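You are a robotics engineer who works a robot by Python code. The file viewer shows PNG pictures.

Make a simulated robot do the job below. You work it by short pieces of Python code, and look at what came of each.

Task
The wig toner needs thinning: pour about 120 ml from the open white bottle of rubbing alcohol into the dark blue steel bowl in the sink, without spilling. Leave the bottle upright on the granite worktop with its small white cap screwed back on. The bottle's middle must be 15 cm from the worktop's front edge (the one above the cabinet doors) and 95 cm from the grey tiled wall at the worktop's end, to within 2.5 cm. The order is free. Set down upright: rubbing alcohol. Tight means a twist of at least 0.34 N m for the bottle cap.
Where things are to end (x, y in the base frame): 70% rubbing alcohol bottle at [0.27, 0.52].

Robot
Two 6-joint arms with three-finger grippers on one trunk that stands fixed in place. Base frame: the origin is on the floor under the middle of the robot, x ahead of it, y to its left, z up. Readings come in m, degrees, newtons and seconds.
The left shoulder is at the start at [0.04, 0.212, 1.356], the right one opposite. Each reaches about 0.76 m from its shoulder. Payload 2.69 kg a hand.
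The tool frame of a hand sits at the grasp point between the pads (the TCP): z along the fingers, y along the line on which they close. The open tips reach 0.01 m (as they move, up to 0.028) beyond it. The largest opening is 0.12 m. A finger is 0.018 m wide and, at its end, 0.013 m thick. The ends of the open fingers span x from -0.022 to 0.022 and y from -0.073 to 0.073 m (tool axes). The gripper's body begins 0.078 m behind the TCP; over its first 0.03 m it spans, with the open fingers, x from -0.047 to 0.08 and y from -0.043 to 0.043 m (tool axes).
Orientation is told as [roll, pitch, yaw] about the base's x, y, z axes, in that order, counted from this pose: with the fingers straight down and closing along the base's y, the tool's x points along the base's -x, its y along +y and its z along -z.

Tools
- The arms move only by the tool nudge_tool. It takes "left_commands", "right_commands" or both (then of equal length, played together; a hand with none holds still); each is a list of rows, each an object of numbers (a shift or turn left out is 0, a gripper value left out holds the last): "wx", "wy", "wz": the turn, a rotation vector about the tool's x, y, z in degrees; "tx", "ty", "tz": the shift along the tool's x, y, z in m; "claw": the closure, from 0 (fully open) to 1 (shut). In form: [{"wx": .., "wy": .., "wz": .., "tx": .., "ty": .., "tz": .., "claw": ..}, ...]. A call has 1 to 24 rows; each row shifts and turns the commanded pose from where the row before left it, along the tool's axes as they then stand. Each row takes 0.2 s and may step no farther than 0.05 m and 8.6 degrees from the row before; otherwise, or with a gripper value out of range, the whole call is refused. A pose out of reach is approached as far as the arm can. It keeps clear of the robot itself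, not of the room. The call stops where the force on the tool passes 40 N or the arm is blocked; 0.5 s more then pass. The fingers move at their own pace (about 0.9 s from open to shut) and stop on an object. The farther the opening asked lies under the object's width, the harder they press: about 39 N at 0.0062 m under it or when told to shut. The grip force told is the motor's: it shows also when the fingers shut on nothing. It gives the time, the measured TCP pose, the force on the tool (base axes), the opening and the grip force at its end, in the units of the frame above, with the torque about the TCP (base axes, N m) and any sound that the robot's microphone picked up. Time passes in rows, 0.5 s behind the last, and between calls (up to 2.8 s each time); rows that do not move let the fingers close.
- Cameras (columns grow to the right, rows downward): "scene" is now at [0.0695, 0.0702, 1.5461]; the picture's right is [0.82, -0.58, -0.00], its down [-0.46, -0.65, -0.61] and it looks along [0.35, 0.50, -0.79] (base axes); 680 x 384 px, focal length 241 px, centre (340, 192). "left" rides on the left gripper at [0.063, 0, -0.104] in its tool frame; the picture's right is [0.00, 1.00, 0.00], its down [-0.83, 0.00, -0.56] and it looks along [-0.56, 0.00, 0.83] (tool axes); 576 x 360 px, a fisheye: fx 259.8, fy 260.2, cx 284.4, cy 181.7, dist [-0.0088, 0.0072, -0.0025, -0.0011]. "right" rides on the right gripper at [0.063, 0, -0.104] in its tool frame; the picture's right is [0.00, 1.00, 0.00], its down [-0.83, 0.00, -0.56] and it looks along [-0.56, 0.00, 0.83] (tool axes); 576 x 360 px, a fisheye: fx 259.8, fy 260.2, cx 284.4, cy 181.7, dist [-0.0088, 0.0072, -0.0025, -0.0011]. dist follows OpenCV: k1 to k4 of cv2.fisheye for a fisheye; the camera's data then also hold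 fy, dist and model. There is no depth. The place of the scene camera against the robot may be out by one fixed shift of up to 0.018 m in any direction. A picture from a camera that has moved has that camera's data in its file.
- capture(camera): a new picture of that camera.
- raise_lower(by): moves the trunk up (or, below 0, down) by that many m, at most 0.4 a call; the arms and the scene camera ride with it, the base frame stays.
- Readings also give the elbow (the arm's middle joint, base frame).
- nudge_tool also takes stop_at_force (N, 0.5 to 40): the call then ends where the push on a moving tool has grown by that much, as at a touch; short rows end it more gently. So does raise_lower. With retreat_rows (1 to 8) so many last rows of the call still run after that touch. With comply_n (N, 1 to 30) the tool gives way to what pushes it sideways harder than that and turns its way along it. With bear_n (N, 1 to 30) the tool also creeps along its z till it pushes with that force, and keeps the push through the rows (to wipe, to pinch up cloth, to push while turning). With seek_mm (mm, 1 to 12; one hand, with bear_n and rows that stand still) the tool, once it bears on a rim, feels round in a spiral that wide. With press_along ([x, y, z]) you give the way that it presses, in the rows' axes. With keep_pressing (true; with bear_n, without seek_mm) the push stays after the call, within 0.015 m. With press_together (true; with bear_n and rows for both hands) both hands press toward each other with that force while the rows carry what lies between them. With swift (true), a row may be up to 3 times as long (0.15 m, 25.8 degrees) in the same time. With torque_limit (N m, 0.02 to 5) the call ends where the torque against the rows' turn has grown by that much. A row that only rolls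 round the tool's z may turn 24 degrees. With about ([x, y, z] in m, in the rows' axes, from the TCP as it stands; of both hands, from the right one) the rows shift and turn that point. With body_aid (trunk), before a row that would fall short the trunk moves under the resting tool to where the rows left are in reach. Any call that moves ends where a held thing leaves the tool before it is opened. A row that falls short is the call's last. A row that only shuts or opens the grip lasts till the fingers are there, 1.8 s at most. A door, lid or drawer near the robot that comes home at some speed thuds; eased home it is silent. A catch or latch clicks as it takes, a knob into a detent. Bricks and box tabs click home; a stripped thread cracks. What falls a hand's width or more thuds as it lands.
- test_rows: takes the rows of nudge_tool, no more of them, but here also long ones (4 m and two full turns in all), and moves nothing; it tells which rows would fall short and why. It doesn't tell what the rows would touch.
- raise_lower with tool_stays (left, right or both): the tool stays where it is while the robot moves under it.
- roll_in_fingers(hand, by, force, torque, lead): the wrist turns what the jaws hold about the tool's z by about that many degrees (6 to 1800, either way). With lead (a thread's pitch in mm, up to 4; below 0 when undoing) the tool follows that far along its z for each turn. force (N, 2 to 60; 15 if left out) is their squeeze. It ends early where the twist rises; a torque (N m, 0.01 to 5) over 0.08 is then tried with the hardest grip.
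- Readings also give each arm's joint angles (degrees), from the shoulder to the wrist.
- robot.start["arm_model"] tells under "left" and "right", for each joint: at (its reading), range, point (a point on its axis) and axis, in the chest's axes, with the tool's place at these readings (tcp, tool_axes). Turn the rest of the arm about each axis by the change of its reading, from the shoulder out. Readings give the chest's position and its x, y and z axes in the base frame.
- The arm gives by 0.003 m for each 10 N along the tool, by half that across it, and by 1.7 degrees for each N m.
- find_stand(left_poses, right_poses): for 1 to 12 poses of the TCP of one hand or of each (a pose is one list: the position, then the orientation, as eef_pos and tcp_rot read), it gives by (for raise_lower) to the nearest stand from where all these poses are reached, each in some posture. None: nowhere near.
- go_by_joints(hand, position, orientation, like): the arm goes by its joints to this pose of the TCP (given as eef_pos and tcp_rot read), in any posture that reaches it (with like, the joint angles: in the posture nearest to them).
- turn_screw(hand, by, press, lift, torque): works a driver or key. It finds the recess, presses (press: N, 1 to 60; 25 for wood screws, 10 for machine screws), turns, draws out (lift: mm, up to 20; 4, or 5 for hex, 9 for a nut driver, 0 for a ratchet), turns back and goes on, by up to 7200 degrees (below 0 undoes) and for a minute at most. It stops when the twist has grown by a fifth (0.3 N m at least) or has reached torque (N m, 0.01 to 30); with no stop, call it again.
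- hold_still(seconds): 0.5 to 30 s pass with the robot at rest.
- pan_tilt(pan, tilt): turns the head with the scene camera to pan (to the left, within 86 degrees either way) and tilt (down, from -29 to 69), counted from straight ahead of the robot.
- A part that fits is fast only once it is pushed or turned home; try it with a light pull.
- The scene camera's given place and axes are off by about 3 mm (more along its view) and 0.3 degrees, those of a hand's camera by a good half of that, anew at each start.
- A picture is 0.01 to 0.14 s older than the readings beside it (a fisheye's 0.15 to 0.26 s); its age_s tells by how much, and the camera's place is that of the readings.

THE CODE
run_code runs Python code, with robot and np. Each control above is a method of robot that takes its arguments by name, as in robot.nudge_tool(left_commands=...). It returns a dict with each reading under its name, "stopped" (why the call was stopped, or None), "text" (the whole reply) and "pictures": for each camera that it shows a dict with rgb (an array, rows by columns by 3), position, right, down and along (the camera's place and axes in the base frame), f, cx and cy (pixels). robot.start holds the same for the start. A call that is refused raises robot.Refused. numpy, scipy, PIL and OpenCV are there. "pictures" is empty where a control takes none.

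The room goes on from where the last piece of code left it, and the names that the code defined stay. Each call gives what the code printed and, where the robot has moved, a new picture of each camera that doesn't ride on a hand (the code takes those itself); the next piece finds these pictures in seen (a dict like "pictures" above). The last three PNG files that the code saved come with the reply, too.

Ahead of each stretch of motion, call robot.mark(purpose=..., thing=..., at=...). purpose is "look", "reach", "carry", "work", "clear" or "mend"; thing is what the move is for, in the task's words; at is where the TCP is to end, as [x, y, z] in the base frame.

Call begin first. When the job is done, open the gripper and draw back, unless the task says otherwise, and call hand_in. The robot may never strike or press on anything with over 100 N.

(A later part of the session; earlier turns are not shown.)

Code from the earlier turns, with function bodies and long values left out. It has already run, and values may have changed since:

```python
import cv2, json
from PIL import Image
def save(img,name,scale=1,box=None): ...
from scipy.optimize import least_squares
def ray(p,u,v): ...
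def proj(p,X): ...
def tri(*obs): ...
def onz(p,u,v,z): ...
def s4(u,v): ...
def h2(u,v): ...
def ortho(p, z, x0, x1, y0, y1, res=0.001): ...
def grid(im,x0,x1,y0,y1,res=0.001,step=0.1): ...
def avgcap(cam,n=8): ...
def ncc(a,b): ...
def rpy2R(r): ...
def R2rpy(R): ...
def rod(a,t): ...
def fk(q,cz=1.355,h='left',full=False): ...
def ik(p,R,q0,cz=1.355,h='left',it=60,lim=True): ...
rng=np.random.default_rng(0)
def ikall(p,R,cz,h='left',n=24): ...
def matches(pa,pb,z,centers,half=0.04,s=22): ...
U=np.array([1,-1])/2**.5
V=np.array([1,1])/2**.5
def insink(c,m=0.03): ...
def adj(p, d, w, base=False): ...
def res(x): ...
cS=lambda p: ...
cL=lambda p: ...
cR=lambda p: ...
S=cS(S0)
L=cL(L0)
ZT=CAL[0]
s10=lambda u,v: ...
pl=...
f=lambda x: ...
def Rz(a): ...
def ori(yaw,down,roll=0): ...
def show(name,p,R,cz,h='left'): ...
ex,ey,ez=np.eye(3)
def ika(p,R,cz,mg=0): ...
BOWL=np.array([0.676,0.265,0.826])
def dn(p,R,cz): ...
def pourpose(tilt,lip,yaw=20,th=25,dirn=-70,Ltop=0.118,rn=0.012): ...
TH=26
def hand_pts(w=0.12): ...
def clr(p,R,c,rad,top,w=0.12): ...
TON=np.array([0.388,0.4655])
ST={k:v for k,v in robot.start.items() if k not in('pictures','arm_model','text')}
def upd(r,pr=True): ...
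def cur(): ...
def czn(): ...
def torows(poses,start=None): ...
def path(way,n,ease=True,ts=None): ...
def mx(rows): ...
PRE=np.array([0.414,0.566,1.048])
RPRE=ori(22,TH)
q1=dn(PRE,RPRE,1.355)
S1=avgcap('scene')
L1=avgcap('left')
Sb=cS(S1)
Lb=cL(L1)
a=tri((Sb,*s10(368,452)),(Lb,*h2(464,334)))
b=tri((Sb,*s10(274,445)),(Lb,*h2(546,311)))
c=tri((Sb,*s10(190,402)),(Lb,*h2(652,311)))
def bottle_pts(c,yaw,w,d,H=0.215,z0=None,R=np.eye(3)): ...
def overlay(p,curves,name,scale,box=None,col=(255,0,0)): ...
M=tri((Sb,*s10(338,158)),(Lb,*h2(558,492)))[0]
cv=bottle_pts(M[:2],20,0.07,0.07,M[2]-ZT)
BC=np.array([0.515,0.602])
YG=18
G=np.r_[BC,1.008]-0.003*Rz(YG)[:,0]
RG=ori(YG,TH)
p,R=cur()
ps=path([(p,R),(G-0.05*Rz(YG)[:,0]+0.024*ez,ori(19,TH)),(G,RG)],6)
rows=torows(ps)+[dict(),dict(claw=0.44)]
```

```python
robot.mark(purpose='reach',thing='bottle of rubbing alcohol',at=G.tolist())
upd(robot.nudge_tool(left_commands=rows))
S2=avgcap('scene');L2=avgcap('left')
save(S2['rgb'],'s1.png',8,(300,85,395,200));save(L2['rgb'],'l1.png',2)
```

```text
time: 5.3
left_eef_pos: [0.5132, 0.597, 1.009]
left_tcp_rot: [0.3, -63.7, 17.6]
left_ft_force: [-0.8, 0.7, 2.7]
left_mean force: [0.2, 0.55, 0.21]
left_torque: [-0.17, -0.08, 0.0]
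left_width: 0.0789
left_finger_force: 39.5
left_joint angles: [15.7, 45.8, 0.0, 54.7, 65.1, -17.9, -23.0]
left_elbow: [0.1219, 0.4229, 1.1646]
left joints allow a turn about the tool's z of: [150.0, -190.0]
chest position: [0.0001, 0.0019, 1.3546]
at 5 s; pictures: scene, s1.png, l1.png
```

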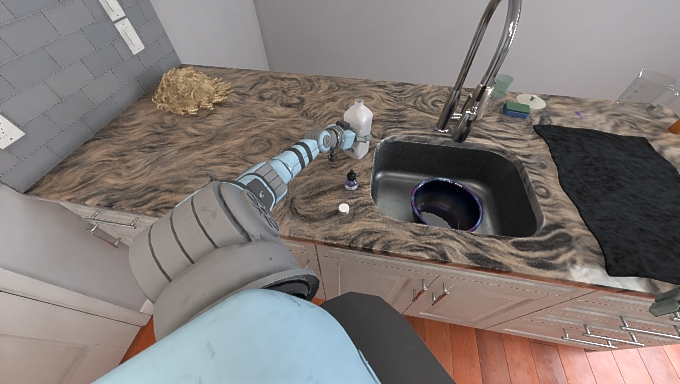

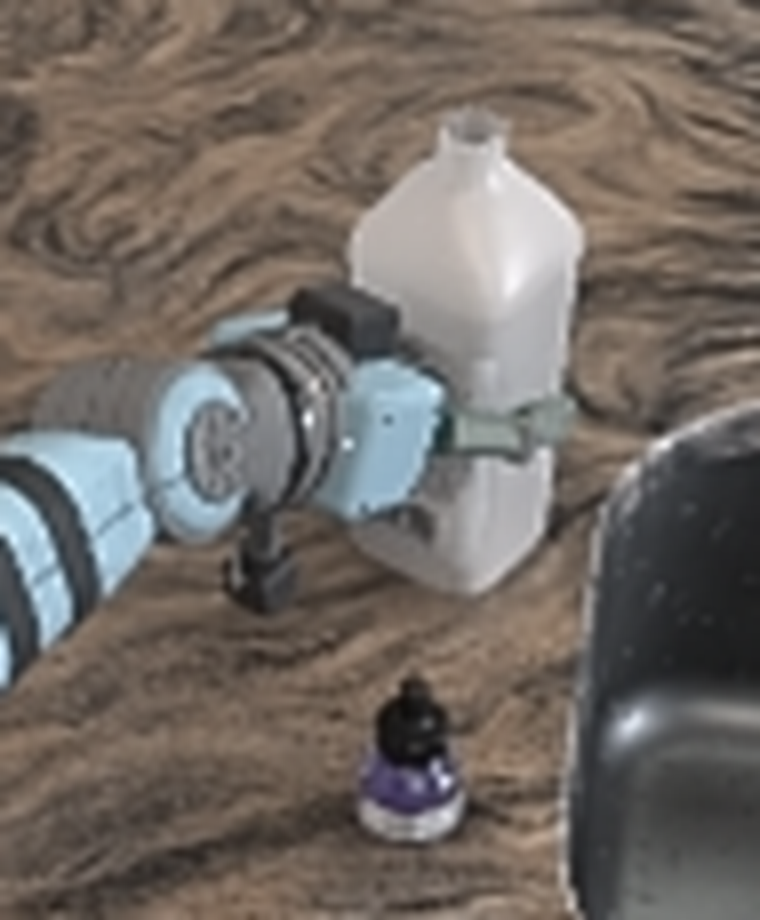

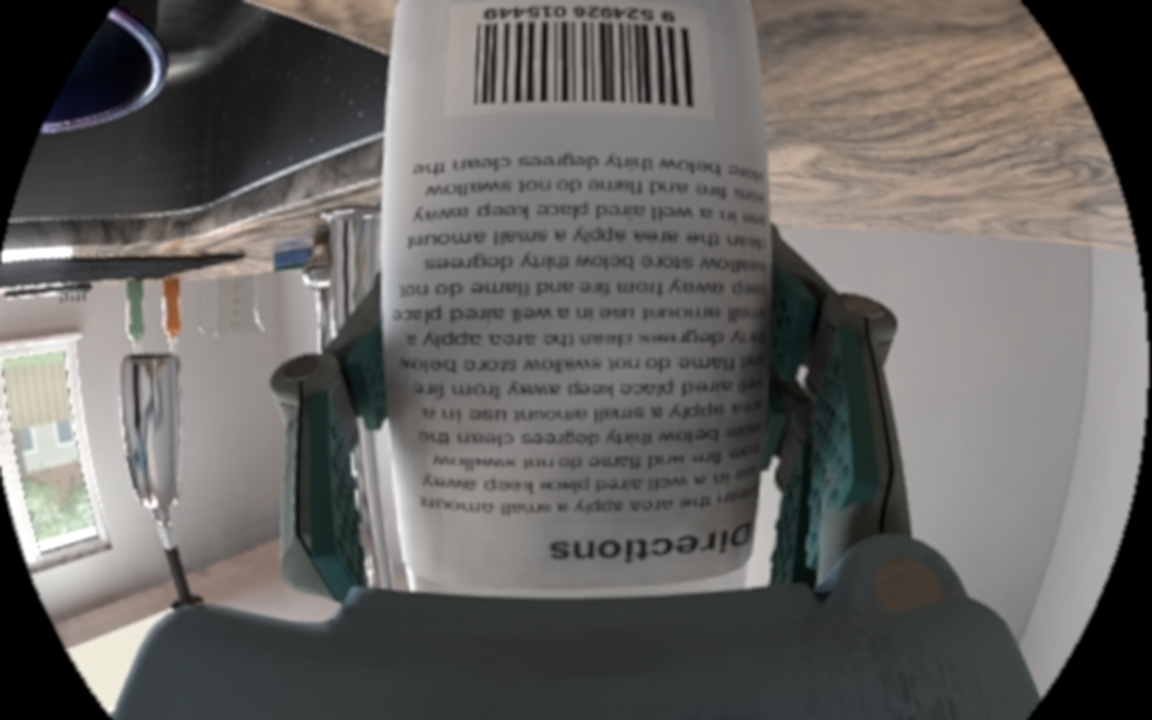

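```python
pg,Rg=cur()
UP_T=Rg.T@ez                     # bottle axis in tool frame
MOUTH_T=Rg.T@(np.array([0.5155,0.600,1.1285])-pg)
GH=pg[2]-ZT
print(UP_T,MOUTH_T,GH)
A=np.array([0.612,0.392,1.065])
ps=path([(pg,Rg),(pg+[0.008,-0.004,0.045],Rg),(pg+[0.045,-0.06,0.075],Rg),(A,Rg)],14)
print([round(clr(*x,TON,0.015,1.01,0.08),3) for x in ps])
rows=torows(ps);print(mx(rows));rows+=[dict()]*5
t=robot.test_rows(left_commands=rows)['text'];print(t)
if t.startswith('every'):
    robot.mark(purpose='carry',thing='bottle of rubbing alcohol',at=[0.612,0.392,0.96])
    upd(robot.nudge_tool(left_commands=rows))
    S3=avgcap('scene');L3=avgcap('left')
    save(S3['rgb'],'s1.png',4,(290,60,560,260));save(L3['rgb'],'l1.png',2)
```

```text
[-0.8965  0.0023 -0.4431] [-0.1085  0.0024 -0.0502] 0.09262120510687044
[np.float64(0.027), np.float64(0.026), np.float64(0.031), np.float64(0.034), np.float64(0.041), np.float64(0.053), np.float64(0.053), np.float64(0.057), np.float64(0.055), np.float64(0.057), np.float64(0.064), np.float64(0.074), np.float64(0.083), np.float64(0.09)]
(np.float64(0.0297), np.float64(0.0))
every row is in reach
time: 10.0
left_eef_pos: [0.6118, 0.3935, 1.0619]
left_tcp_rot: [0.1, -63.6, 17.5]
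left_ft_force: [-0.1, 0.4, -4.5]
left_mean force: [-0.13, -0.19, -4.73]
left_torque: [0.02, 0.02, -0.05]
left_width: 0.0789
left_finger_force: 38.5
left_joint angles: [26.3, 19.5, 0.0, 79.1, 0.4, -44.4, 19.0]
left_elbow: [0.1868, 0.3089, 1.119]
left joints allow a turn about the tool's z of: [190.0, -150.0]
chest position: [0.0013, 0.0008, 1.3565]
at 10 s; pictures: scene, s1.png, l1.png
```

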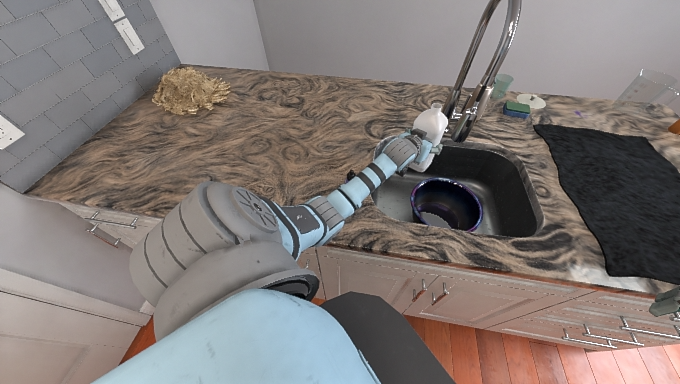

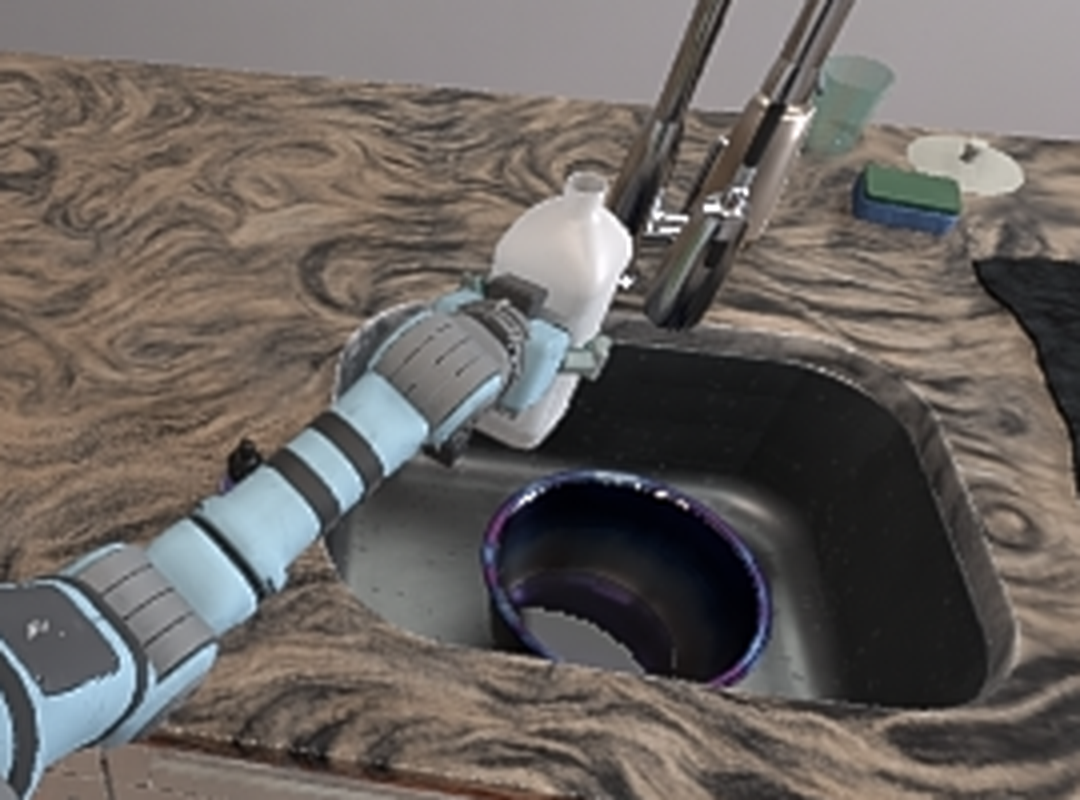

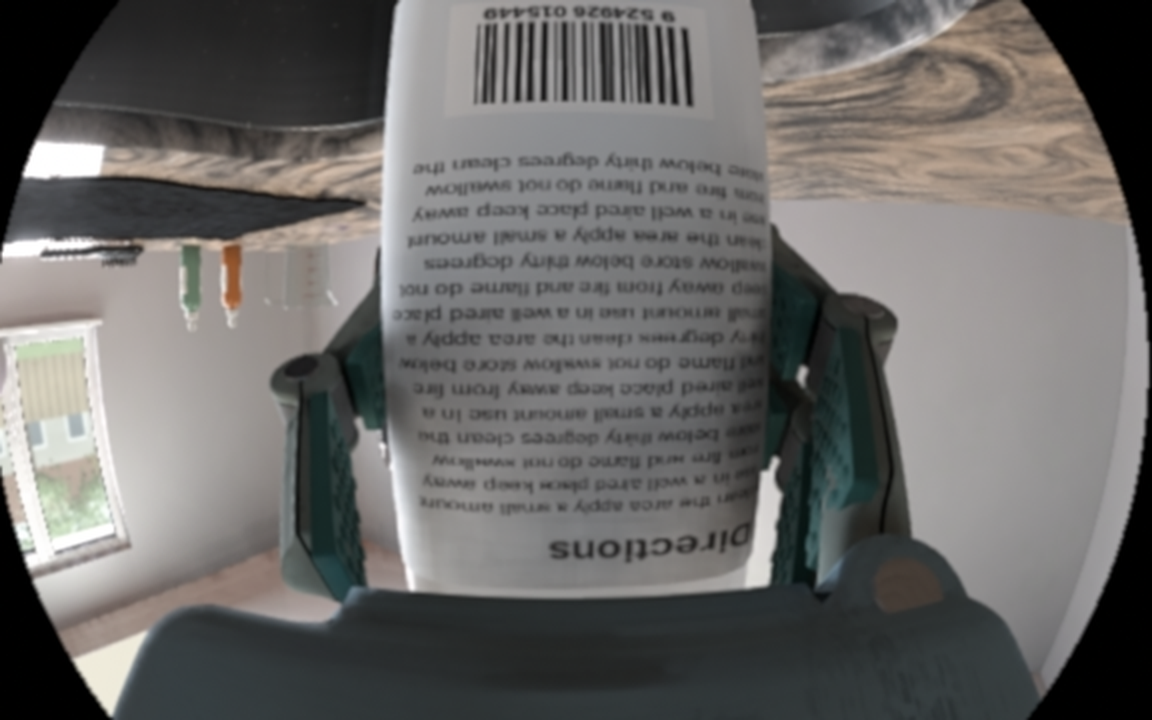

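```python
def interior(shape):
    g=np.mgrid[-.04:.04:.002,-.04:.04:.002,0.002:.212:.002].reshape(3,-1).T+rng.random((1,3))*0.0+0.001
    g=g+(rng.random(g.shape)-.5)*.002
    z=g[:,2];hw=np.interp(z,[0,.16,.193,.212],[.0365,.0365,.011,.011])
    if shape=='sq':
        rc=0.011;q=np.maximum(np.abs(g[:,:2])-(hw-rc)[:,None],0);m=np.linalg.norm(q,axis=1)<rc
    else: m=np.linalg.norm(g[:,:2],axis=1)<hw
    return g[m]
for shp in('sq','cyl'):
    g=interior(shp);print(shp,len(g)*.008,[(t,int(((g-[.011,0,.212])@[-np.sin(np.radians(t)),0,np.cos(np.radians(t))]<0).sum()*.008)) for t in(50,60,65,70,74,78,80,82,84,86,88,90,94)])
DIRN=-93
def pourpose(tilt,lip=None):
    d=Rz(DIRN)[:,0];Q=rod(np.cross(ez,d),np.radians(tilt))
    spin=np.interp(tilt,[0,70],[0,-52])
    R=Q@Rz(spin)@Rg
    if lip is None: lip=np.array([0.662,0.287,np.interp(tilt,[65,80,95],[0.965,0.915,0.895])])
    return lip-R@MOUTH_T-Q@(0.012*d),R
def pp(tilt,P0):
    if tilt>=65: return pourpose(tilt)
    s=tilt/65
    return P0+(pourpose(65)[0]-P0)*s,pourpose(tilt)[1]
BP=np.vstack(bottle_pts([0.5155,0.600],17.6,.079,.079,.212));BP=np.vstack([BP,BP[:36]+[0,0,.04],BP[:36]+[0,0,.08]]);BP_T=(BP-pg)@Rg
def scene_clr(p,R):
    X=np.vstack([BP_T,hand_pts(0.08)])@R.T+p
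    rim=np.hypot(np.linalg.norm(X[:,:2]-BOWL[:2],axis=1)-0.122,X[:,2]-BOWL[2]).min()
    sp=np.hypot(np.maximum(np.linalg.norm(X[:,:2]-[0.753,0.366],axis=1)-0.024,0),np.maximum(1.025-X[:,2],0)).min()
    u=X[:,:2]@U;v=X[:,:2]@V
    q=np.c_[np.abs(u-0.265)-0.26+0.08,np.abs(v-0.71)-0.19+0.08];ins=0.08-(np.linalg.norm(np.maximum(q,0),axis=1)+np.minimum(q.max(1),0))
    top=np.hypot(np.maximum(ins,0),np.maximum(X[:,2]-ZT,0)).min()
    return np.round([rim,sp,top],3)
CZP=1.245;P0=cur()[0]+[0,0,CZP-czn()]
for t in (0,10,20,30,40,50,65,75,80,85,90,95):
    p,R=pp(t,P0);q=dn(p,R,CZP)
    print(t,p.round(3),R[:,2].round(2),scene_clr(p,R),None if q is None else (q.round(0),fk(q,CZP,full=True)[2][[3,5]].round(2).ravel()))
print([(round(x[:2]@U,3),round(x[:2]@V,3)) for x in [onz(S,*s4(*a),ZT) for a in [(330,450),(600,668),(700,318),(990,570)]]])
```

```text
sq 910.296 [(50, 899), (60, 865), (65, 836), (70, 791), (74, 735), (78, 641), (80, 584), (82, 528), (84, 472), (86, 417), (88, 362), (90, 307), (94, 198)]
cyl 732.392 [(50, 724), (60, 702), (65, 681), (70, 648), (74, 607), (78, 537), (80, 489), (82, 437), (84, 383), (86, 329), (88, 274), (90, 220), (94, 123)]
0 [0.612 0.394 0.95 ] [ 0.85  0.28 -0.44] [0.037 0.071 0.028] (array([ 26.,  19.,   0.,  79.,  -1., -44.,  20.]), array([0.19, 0.31, 1.01, 0.42, 0.33, 1.05]))
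10 [0.62  0.395 0.946] [ 0.89  0.24 -0.4 ] [0.027 0.067 0.025] (array([ 26.,  20.,   0.,  75.,   3., -37.,   5.]), array([0.19, 0.31, 1.01, 0.42, 0.34, 1.03]))
20 [0.628 0.396 0.943] [ 0.9   0.19 -0.38] [0.023 0.068 0.022] (array([ 28.,  21.,   0.,  70.,   9., -32., -12.]), array([0.19, 0.32, 1.02, 0.43, 0.35, 1.03]))
30 [0.636 0.397 0.939] [ 0.91  0.16 -0.39] [0.026 0.057 0.03 ] (array([ 30.,  21.,   0.,  66.,  16., -30., -31.]), array([0.2 , 0.32, 1.02, 0.44, 0.36, 1.03]))
40 [0.644 0.398 0.935] [ 0.89  0.13 -0.43] [0.037 0.048 0.034] (array([ 33.,  21.,   0.,  61.,  20., -31., -48.]), array([0.21, 0.32, 1.03, 0.45, 0.37, 1.03]))
50 [0.652 0.399 0.931] [ 0.87  0.13 -0.48] [0.044 0.047 0.036] (array([ 37.,  21.,   0.,  57.,  20., -33., -61.]), array([0.23, 0.32, 1.04, 0.46, 0.37, 1.04]))
65 [0.664 0.4   0.925] [ 0.81  0.19 -0.56] [0.049 0.059 0.048] (array([ 44.,  18.,   0.,  48.,  12., -37., -75.]), array([0.25, 0.3 , 1.06, 0.49, 0.36, 1.05]))
75 [0.664 0.406 0.912] [ 0.78  0.27 -0.56] [0.036 0.066 0.043] (array([ 45.,  16.,   0.,  43.,   0., -34., -76.]), array([0.26, 0.29, 1.07, 0.49, 0.35, 1.04]))
80 [0.664 0.407 0.906] [ 0.79  0.32 -0.53] [0.027 0.07  0.041] (array([ 45.,  15.,   0.,  41.,  -8., -31., -73.]), array([0.26, 0.29, 1.06, 0.49, 0.34, 1.02]))
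85 [0.665 0.407 0.91 ] [ 0.79  0.36 -0.5 ] [0.029 0.068 0.041] (array([ 44.,  14.,   0.,  42., -16., -30., -70.]), array([0.26, 0.28, 1.06, 0.49, 0.33, 1.02]))
90 [0.664 0.407 0.913] [ 0.79  0.4  -0.46] [0.032 0.067 0.042] (array([ 44.,  12.,   0.,  42., -24., -29., -67.]), array([0.26, 0.28, 1.06, 0.49, 0.32, 1.02]))
95 [0.664 0.405 0.917] [ 0.79  0.44 -0.42] [0.036 0.067 0.046] (array([ 43.,  11.,   0.,  42., -33., -29., -63.]), array([0.26, 0.27, 1.05, 0.49, 0.31, 1.01]))
[(np.float64(0.012), np.float64(0.693)), (np.float64(0.231), np.float64(0.509)), (np.float64(0.358), np.float64(0.932)), (np.float64(0.545), np.float64(0.654))]
at 10 s; pictures: none, as the robot has not moved
```

```python
robot.mark(purpose='carry',thing='bottle of rubbing alcohol',at=[0.612,0.393,0.957])
upd(robot.raise_lower(by=-0.105))
P0=cur()[0]
n=14;s=np.arange(1,n+1)/n;s=0.35*s+0.65*(0.5-0.5*np.cos(np.pi*s))
ps=[pp(65*x if x<0.9999 else 65,P0) for x in s]
rows=torows(ps);print(mx(rows));rows+=[dict()]*10
t=robot.test_rows(left_commands=rows)['text'];print(t)
if t.startswith('every') and ST['stopped'] is None:
    robot.mark(purpose='work',thing='pour rubbing alcohol into the dark blue bowl',at=pourpose(86)[0].tolist())
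    upd(robot.nudge_tool(left_commands=rows))
    S4=avgcap('scene');L4=avgcap('left');R4=avgcap('right')
    save(S4['rgb'],'s1.png',4,(320,40,590,240));save(L4['rgb'],'l1.png',2);save(R4['rgb'],'r1.png',2)
```

```text
time: 11.8
left_eef_pos: [0.613, 0.3941, 0.9578]
left_tcp_rot: [0.1, -63.8, 17.5]
left_ft_force: [-0.7, -0.2, -4.4]
left_torque: [0.0, 0.03, -0.01]
left_width: 0.0789
left_finger_force: 39.2
left_joint angles: [26.4, 19.6, 0.0, 79.1, 0.4, -44.5, 19.0]
left_elbow: [0.1876, 0.3087, 1.0128]
chest position: [0.0009, 0.0013, 1.2498]
(np.float64(0.0059), np.float64(7.9))
every row is in reach
time: 16.6
left_eef_pos: [0.6643, 0.3991, 0.9242]
left_tcp_rot: [55.1, -11.3, -69.3]
left_ft_force: [-0.4, -1.1, -4.5]
left_mean force: [0.08, -0.13, -4.84]
left_torque: [-0.12, 0.02, 0.04]
left_width: 0.0789
left_finger_force: 38.7
left_joint angles: [43.3, 18.0, 0.0, 47.5, 11.7, -36.2, -74.8]
left_elbow: [0.2541, 0.3012, 1.0629]
left joints allow a turn about the tool's z of: [90.0, -240.0]
chest position: [0.0013, 0.0013, 1.25]
at 17 s; pictures: scene, s1.png, l1.png, r1.png
```

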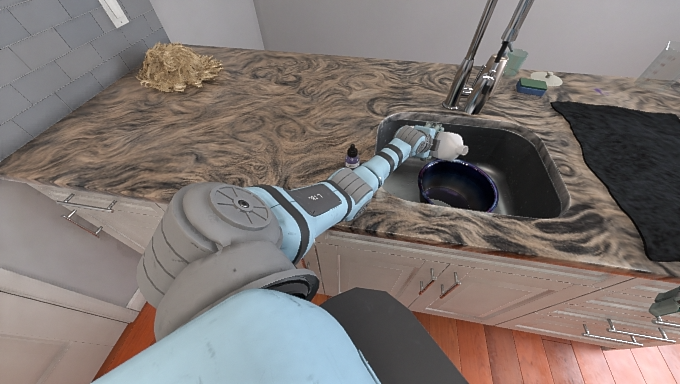

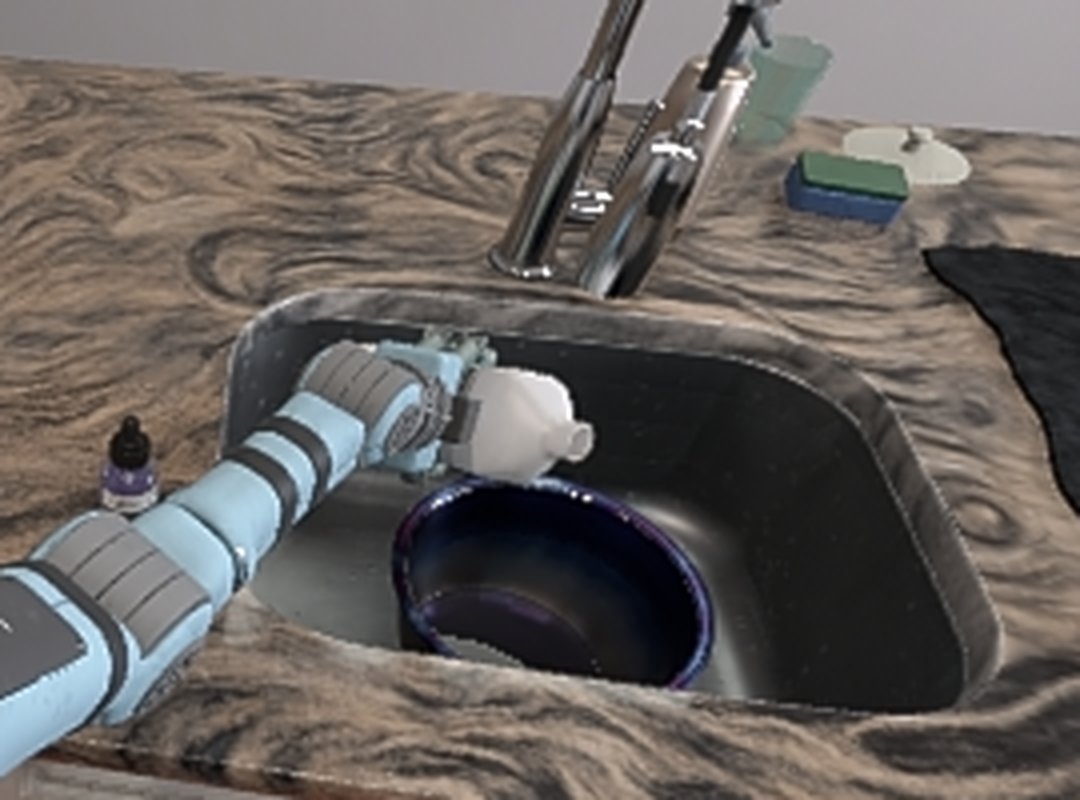

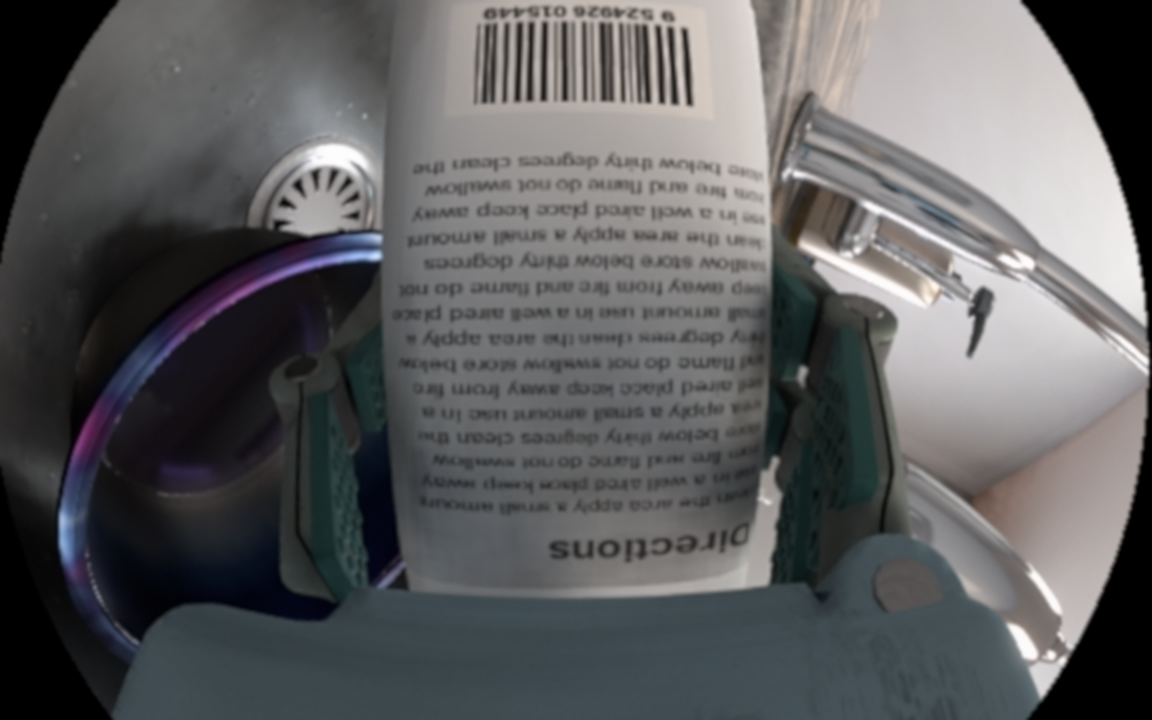

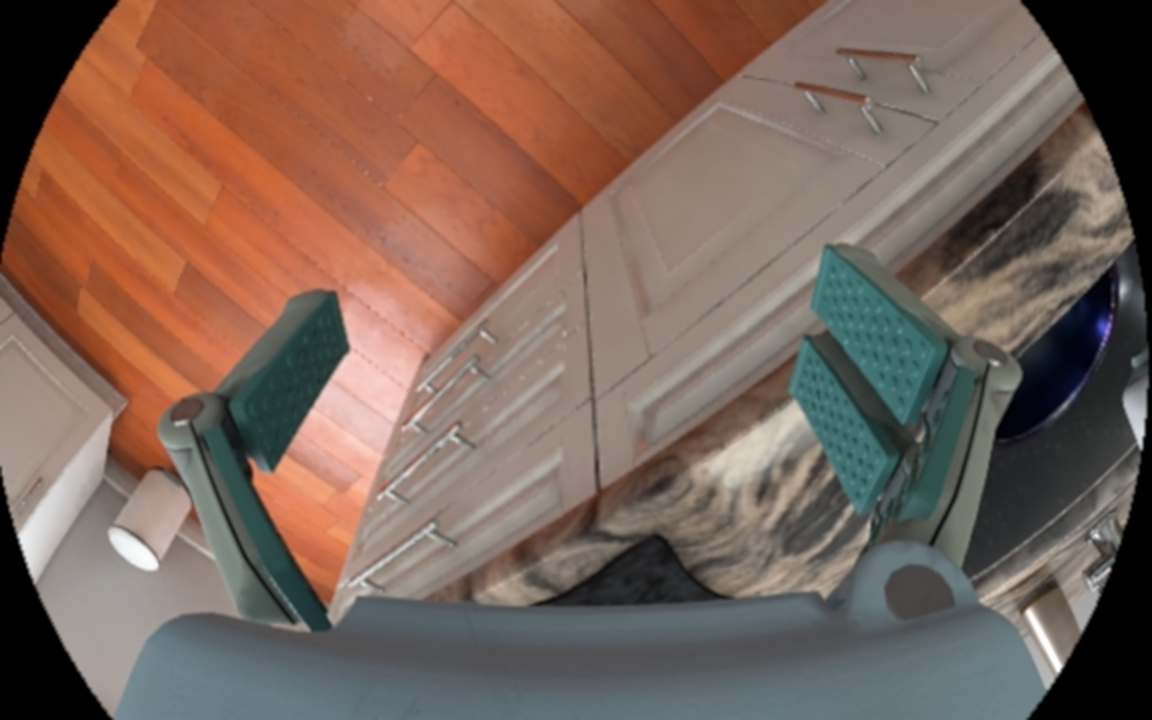

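```python
def circ(c,r,n=72): 
    t=np.linspace(0,2*np.pi,n,endpoint=False);return np.array(c)+r*np.c_[np.cos(t),np.sin(t),0*t]
def tiltnow(): return np.degrees(np.arccos((cur()[1]@UP_T)[2]))
pl4=[h2(*a) for a in [(375,245),(290,254),(220,283),(160,335),(110,398),(80,460),(66,530),(80,595),(120,642)]]
f=lambda x:[np.linalg.norm(onz(p,*uv,x[2])[:2]-x[:2])-x[3] for p,l in((L,pl),(cL(L4),pl4),(S,[s4(*a) for a in [(487,560),(505,510),(545,483),(600,474),(670,495),(730,540),(762,590),(765,630),(745,670),(515,630)]])) for uv in l]
b=least_squares(f,[0.676,0.265,0.826,0.12]);print('bowl',b.x,np.abs(b.fun).max())
TILT=65
def tilt_to(t1,n,still=0):
    global TILT
    ps=[pourpose(TILT+(t1-TILT)*k/n) for k in range(1,n+1)]
    r=upd(robot.nudge_tool(left_commands=torows(ps,pourpose(TILT))+[dict()]*still),False);TILT=t1
    print('t',r['time'],'tilt',round(tiltnow(),2),r['stopped'],r['left_ft_force'],r.get('left_mean force'),r['left_torque'],[l for l in r['text'].split('\n') if 'sound' in l or 'heard' in l])
def weigh(s):
    r=upd(robot.hold_still(seconds=s),False);print('t',r['time'],'hold',s,r['left_ft_force'],r.get('left_mean force'),r['left_torque'],[l for l in r['text'].split('\n') if 'sound' in l or 'heard' in l]);return r
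if np.linalg.norm(b.x[:3]-BOWL)<0.012:
    tilt_to(74,5);r=weigh(6);print(r['text'])
    S5=avgcap('scene');L5=avgcap('left')
    save(S5['rgb'],'s1.png',8,(400,115,510,220));overlay(cL(L5),[circ(b.x[:3],b.x[3])],'l1.png',4,(0,100,220,340))
```

```text
bowl [0.6791 0.2645 0.8237 0.1217] 0.004236355309524431
t 18.1 tilt 74.0 None [0.2, 0.2, -4.7] None [-0.06, 0.0, -0.01] []
t 24.1 hold 6 [0.2, -0.6, -5.3] [-0.03, 0.02, -4.83] [-0.09, -0.03, 0.02] []
time: 24.1
left_eef_pos: [0.6646, 0.4044, 0.9114]
left_tcp_rot: [55.6, -1.5, -70.7]
left_ft_force: [0.2, -0.6, -5.3]
left_mean force: [-0.03, 0.02, -4.83]
left_torque: [-0.09, -0.03, 0.02]
left_width: 0.0789
left_finger_force: 38.9
left_joint angles: [45.4, 16.0, 0.0, 41.7, 1.4, -33.2, -76.4]
left_elbow: [0.2608, 0.2931, 1.0709]
right_eef_pos: [0.5533, -0.2116, 1.0305]
right_tcp_rot: [-0.1, 0.1, 0.0]
right_ft_force: [-0.5, -0.5, -0.3]
right_mean force: [-0.05, 0.01, -0.04]
right_torque: [-0.01, -0.05, 0.01]
right_width: 0.1199
right_finger_force: 0.1
right_joint angles: [69.7, 0.0, 0.0, 45.5, 0.0, -115.3, 0.0]
right_elbow: [0.3238, -0.2123, 1.1752]
trunk travel left (down, up): [-0.377, 0.12]
chest position: [0.0013, 0.0013, 1.25]
chest axes: [[1.0, 0.0, -0.0011], [0.0, 1.0, -0.0006], [0.0011, 0.0006, 1.0]]
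head pan, tilt: [54.8, 52.5]
at 24 s; pictures: scene, s1.png, l1.png
```

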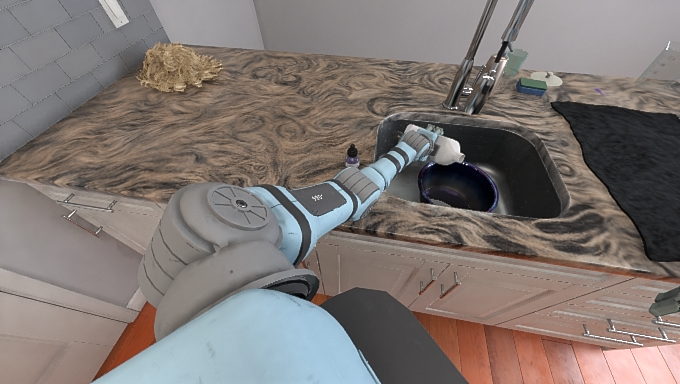

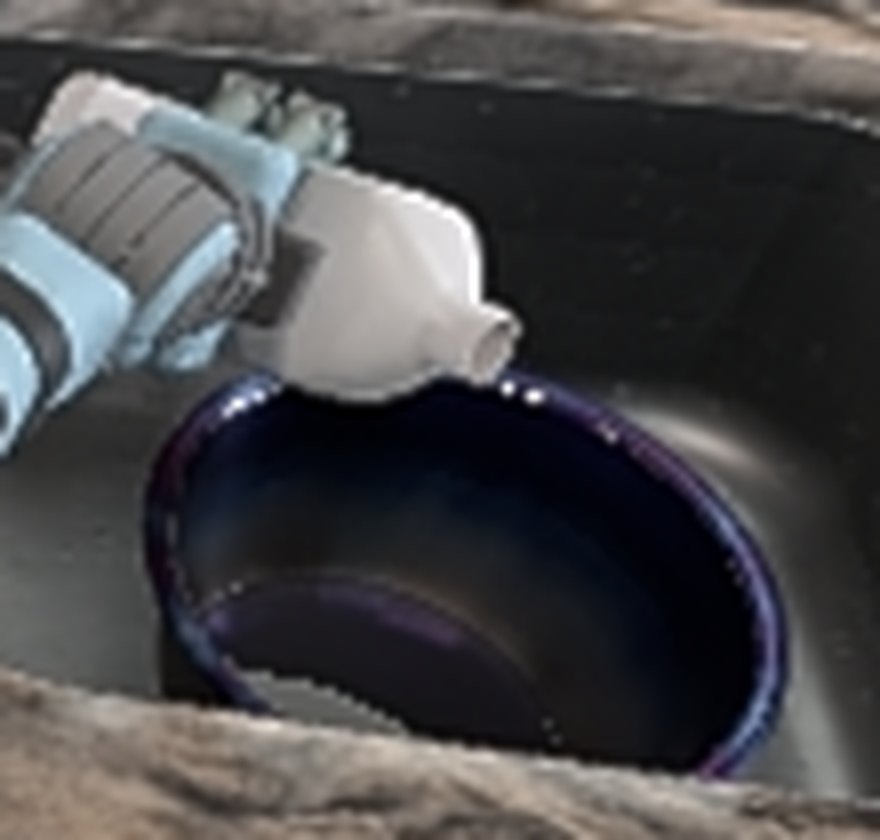

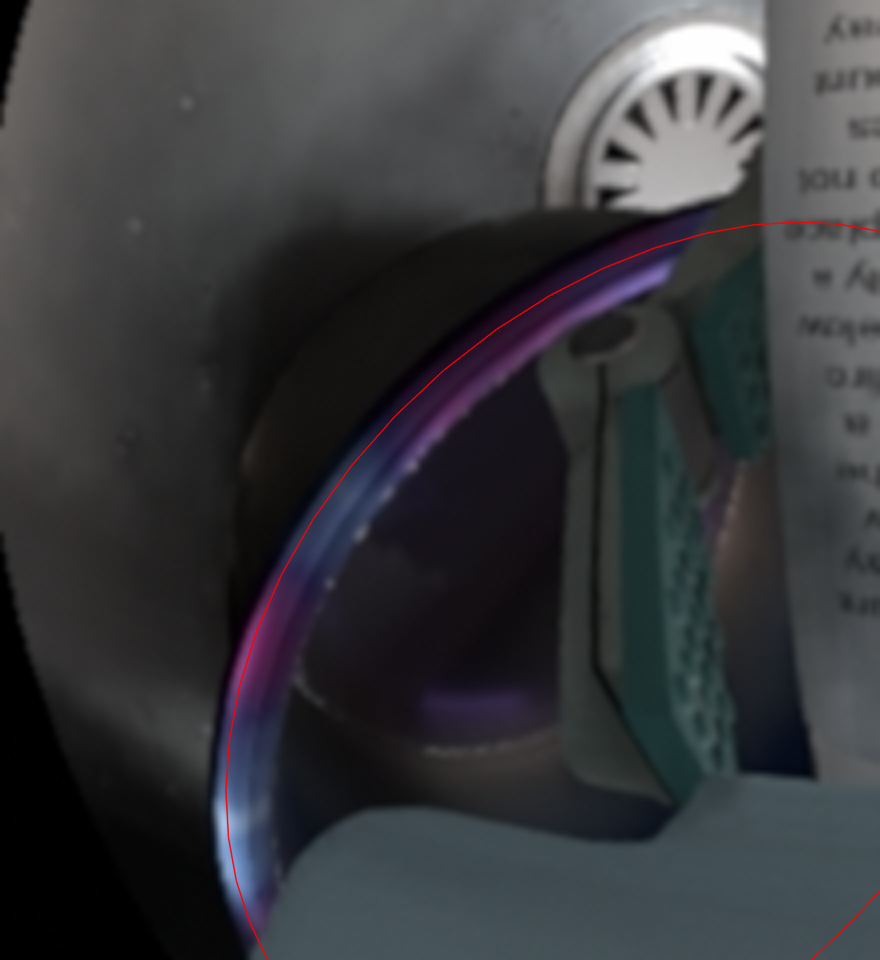

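```python
W0=-4.83;frames=[]
for t in (78,80.5,83,85,87,89):
    tilt_to(t,3)
    r=weigh(1.5);d=r['left_mean force'][2]-W0
    frames.append(robot.capture(camera='scene')['pictures']['scene']['rgb'][135:220,425:505])
    print('   poured N',round(d,2))
    if d>0.85: tilt_to(t-10,3);break
    if d>0.15: break
save(np.hstack(frames),'s1.png',4)
```

```text
t 24.9 tilt 77.9 None [-0.6, -0.8, -5.1] None [-0.04, 0.01, 0.02] []
t 26.5 hold 1.5 [0.3, 0.1, -5.7] [0.06, 0.04, -4.66] [-0.03, 0.04, -0.01] []
   poured N 0.17
at 26 s; pictures: scene, s1.png
```

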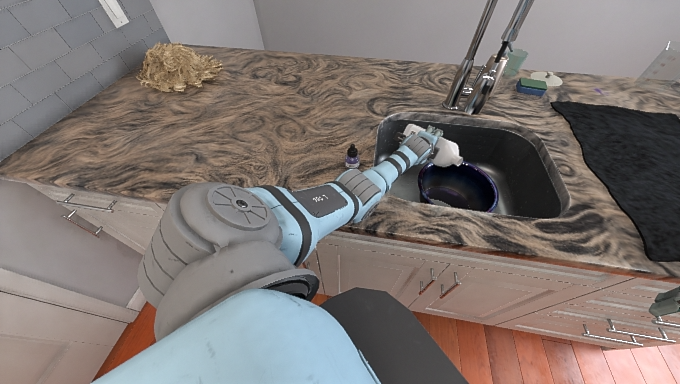

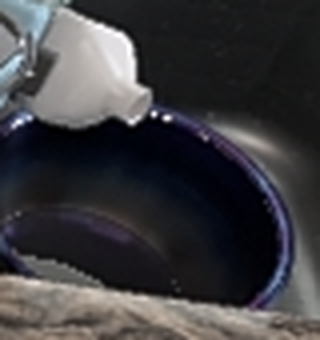

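```python
def step(t,n=3,hold=1.5):
    if t!=TILT: tilt_to(t,n)
    r=weigh(hold);d=r['left_mean force'][2]-W0;print('   poured N',round(d,2))
    s=robot.capture(camera='scene')['pictures']['scene']
    if d>0.88: tilt_to(t-10,3)
    l=robot.capture(camera='left')['pictures']['left']
    save(np.hstack([S5['rgb'][135:220,425:505],s['rgb'][135:220,425:505]]),'s1.png',8);save(l['rgb'],'l1.png',3,(0,100,220,340))
    return s,l
_=step(81)
```

```text
t 27.3 tilt 80.89 None [-0.8, -0.6, -3.9] None [-0.03, 0.02, 0.03] []
t 28.9 hold 1.5 [0.4, -0.2, -4.8] [0.1, -0.09, -4.78] [-0.05, 0.0, -0.03] []
   poured N 0.05
at 29 s; pictures: scene, s1.png, l1.png
```

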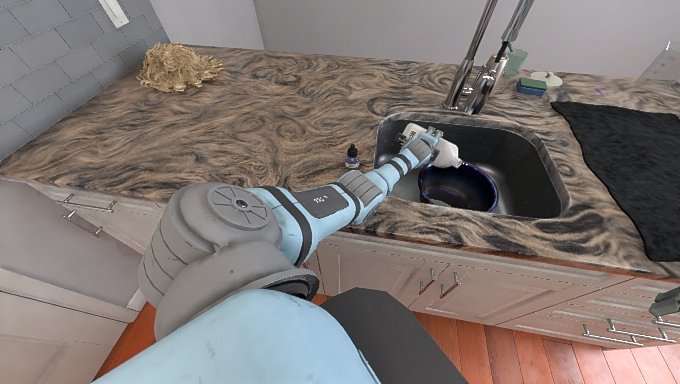

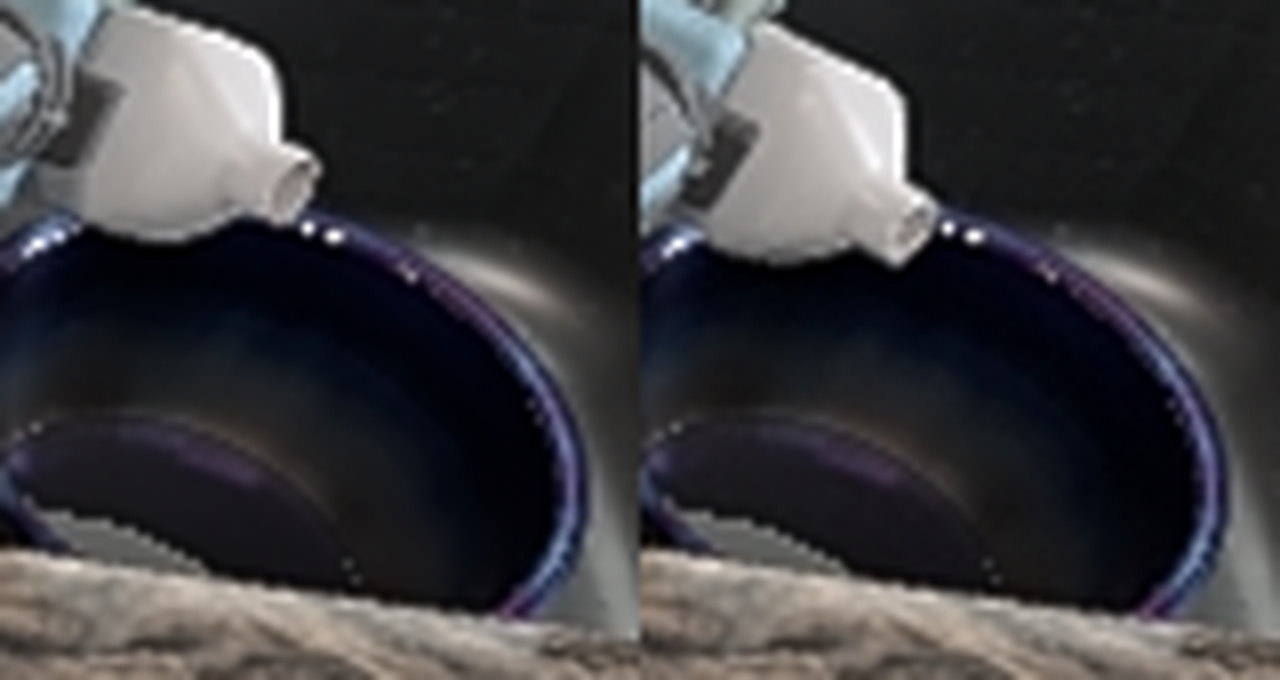

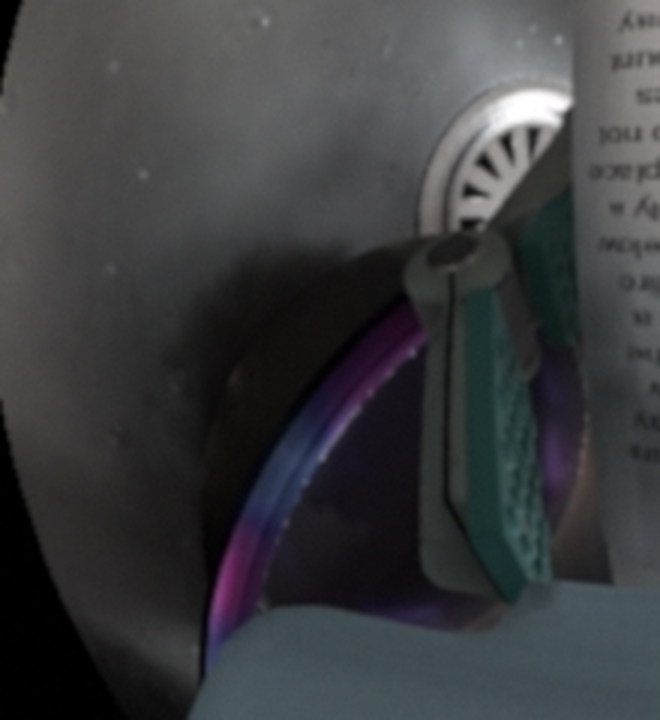

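```python
S6=avgcap('scene',16);_=step(84)
```

```text
t 30.2 tilt 84.28 None [0.1, 0.5, -4.3] None [0.02, 0.0, 0.02] []
t 31.8 hold 1.5 [-0.3, -0.3, -4.6] [0.11, -0.15, -4.76] [0.01, 0.01, -0.01] []
   poured N 0.07
at 32 s; pictures: scene, s1.png, l1.png
```

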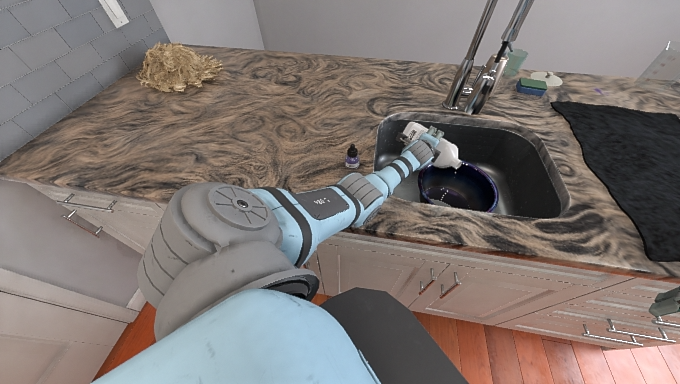

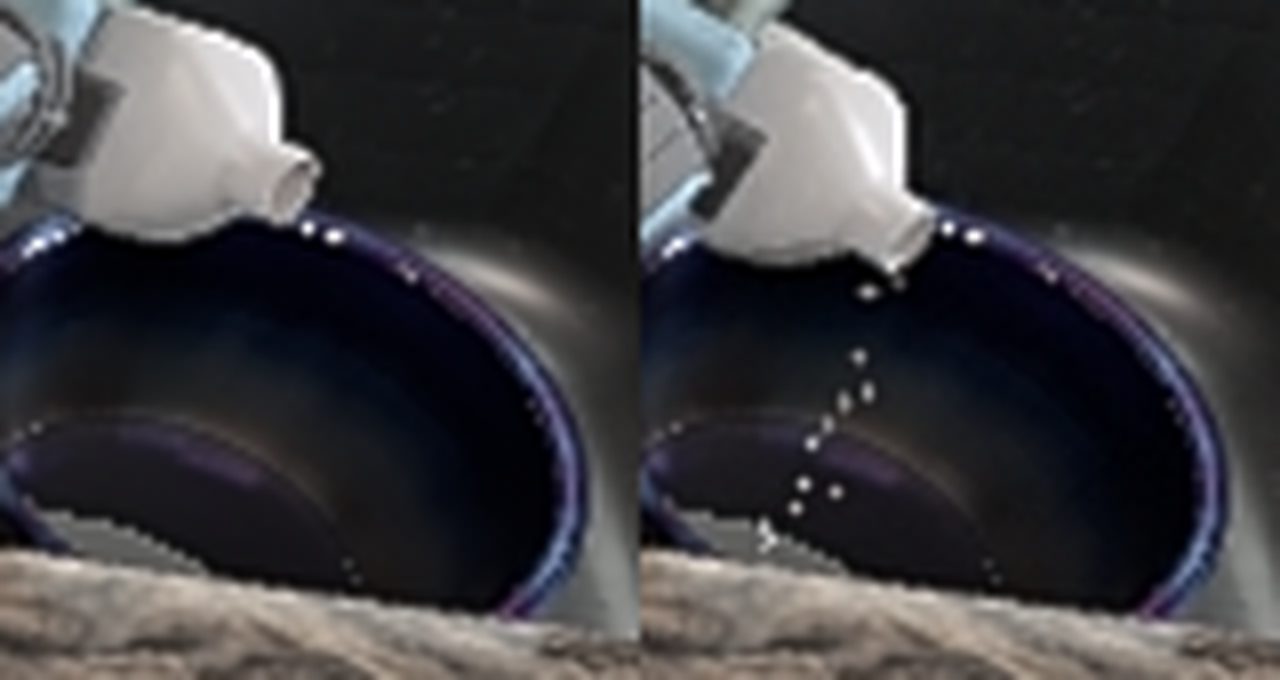

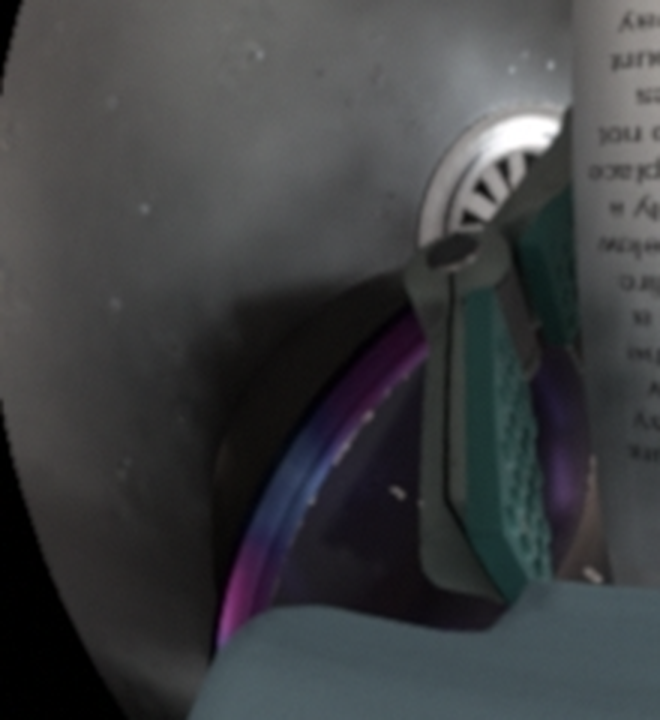

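```python
hist=[(31.05,0.07)];frames=[]
tilt_to(86.5,2)
for k in range(14):
    r=weigh(1.5);d=r['left_mean force'][2]-W0;hist.append((r['time']-0.75,d))
    H=np.array(hist[-4:]);a,b0=np.polyfit(H[:,0],H[:,1],1);est=a*(r['time']+0.5)+b0
    print('   d',round(d,2),'rate',round(a,3),'est',round(est,2))
    if est+max(a,0)*0.8>1.03 or d>1.05: break
    frames.append(robot.capture(camera='scene')['pictures']['scene']['rgb'][135:220,425:505])
    if k>=1 and a<0.05 and TILT<90: tilt_to(TILT+1,1)
tilt_to(74,5)
r=weigh(6);print('poured N',r['left_mean force'][2]-W0)
S7=avgcap('scene',16);L7=avgcap('left',16)
if frames: save(np.hstack(frames[-6:]),'f.png',3)
save(np.hstack([S5['rgb'][135:220,425:505],S7['rgb'][135:220,425:505]]),'s1.png',8)
save(np.hstack([L5['rgb'][100:340,30:220],L7['rgb'][100:340,30:220]]),'l1.png',4)
```

```text
t 35.5 tilt 86.49 None [-0.9, -0.5, -5.8] None [-0.01, 0.01, -0.01] []
t 37.1 hold 1.5 [-0.5, 0.4, -4.9] [0.21, -0.13, -4.68] [0.0, 0.02, -0.01] []
   d 0.15 rate 0.015 est 0.17
t 38.7 hold 1.5 [0.1, -0.1, -4.7] [-0.02, -0.21, -4.35] [-0.04, 0.02, 0.0] []
   d 0.48 rate 0.048 est 0.43
t 39.3 tilt 87.6 None [0.0, 0.1, -4.6] None [0.02, 0.02, 0.03] []
t 40.8 hold 1.5 [0.6, 0.7, -3.8] [-0.06, -0.03, -4.51] [0.0, 0.05, 0.02] []
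   d 0.32 rate 0.036 est 0.43
t 41.4 tilt 88.64 None [0.4, 0.3, -4.4] None [0.02, -0.02, -0.01] []
t 42.9 hold 1.5 [0.2, -0.1, -3.4] [0.19, -0.04, -3.98] [0.0, 0.0, -0.04] []
   d 0.85 rate 0.099 est 0.87
t 44.5 hold 1.5 [0.3, 0.1, -4.0] [0.2, 0.0, -3.94] [0.01, 0.02, -0.02] []
   d 0.89 rate 0.09 est 1.0
t 46.2 tilt 74.02 None [0.1, 0.1, -3.1] None [-0.1, 0.01, 0.0] []
t 52.2 hold 6 [-0.6, 0.5, -4.2] [0.03, -0.01, -3.84] [-0.1, -0.01, 0.01] []
poured N 0.9900000000000002
at 52 s; pictures: scene, f.png, s1.png, l1.png
```

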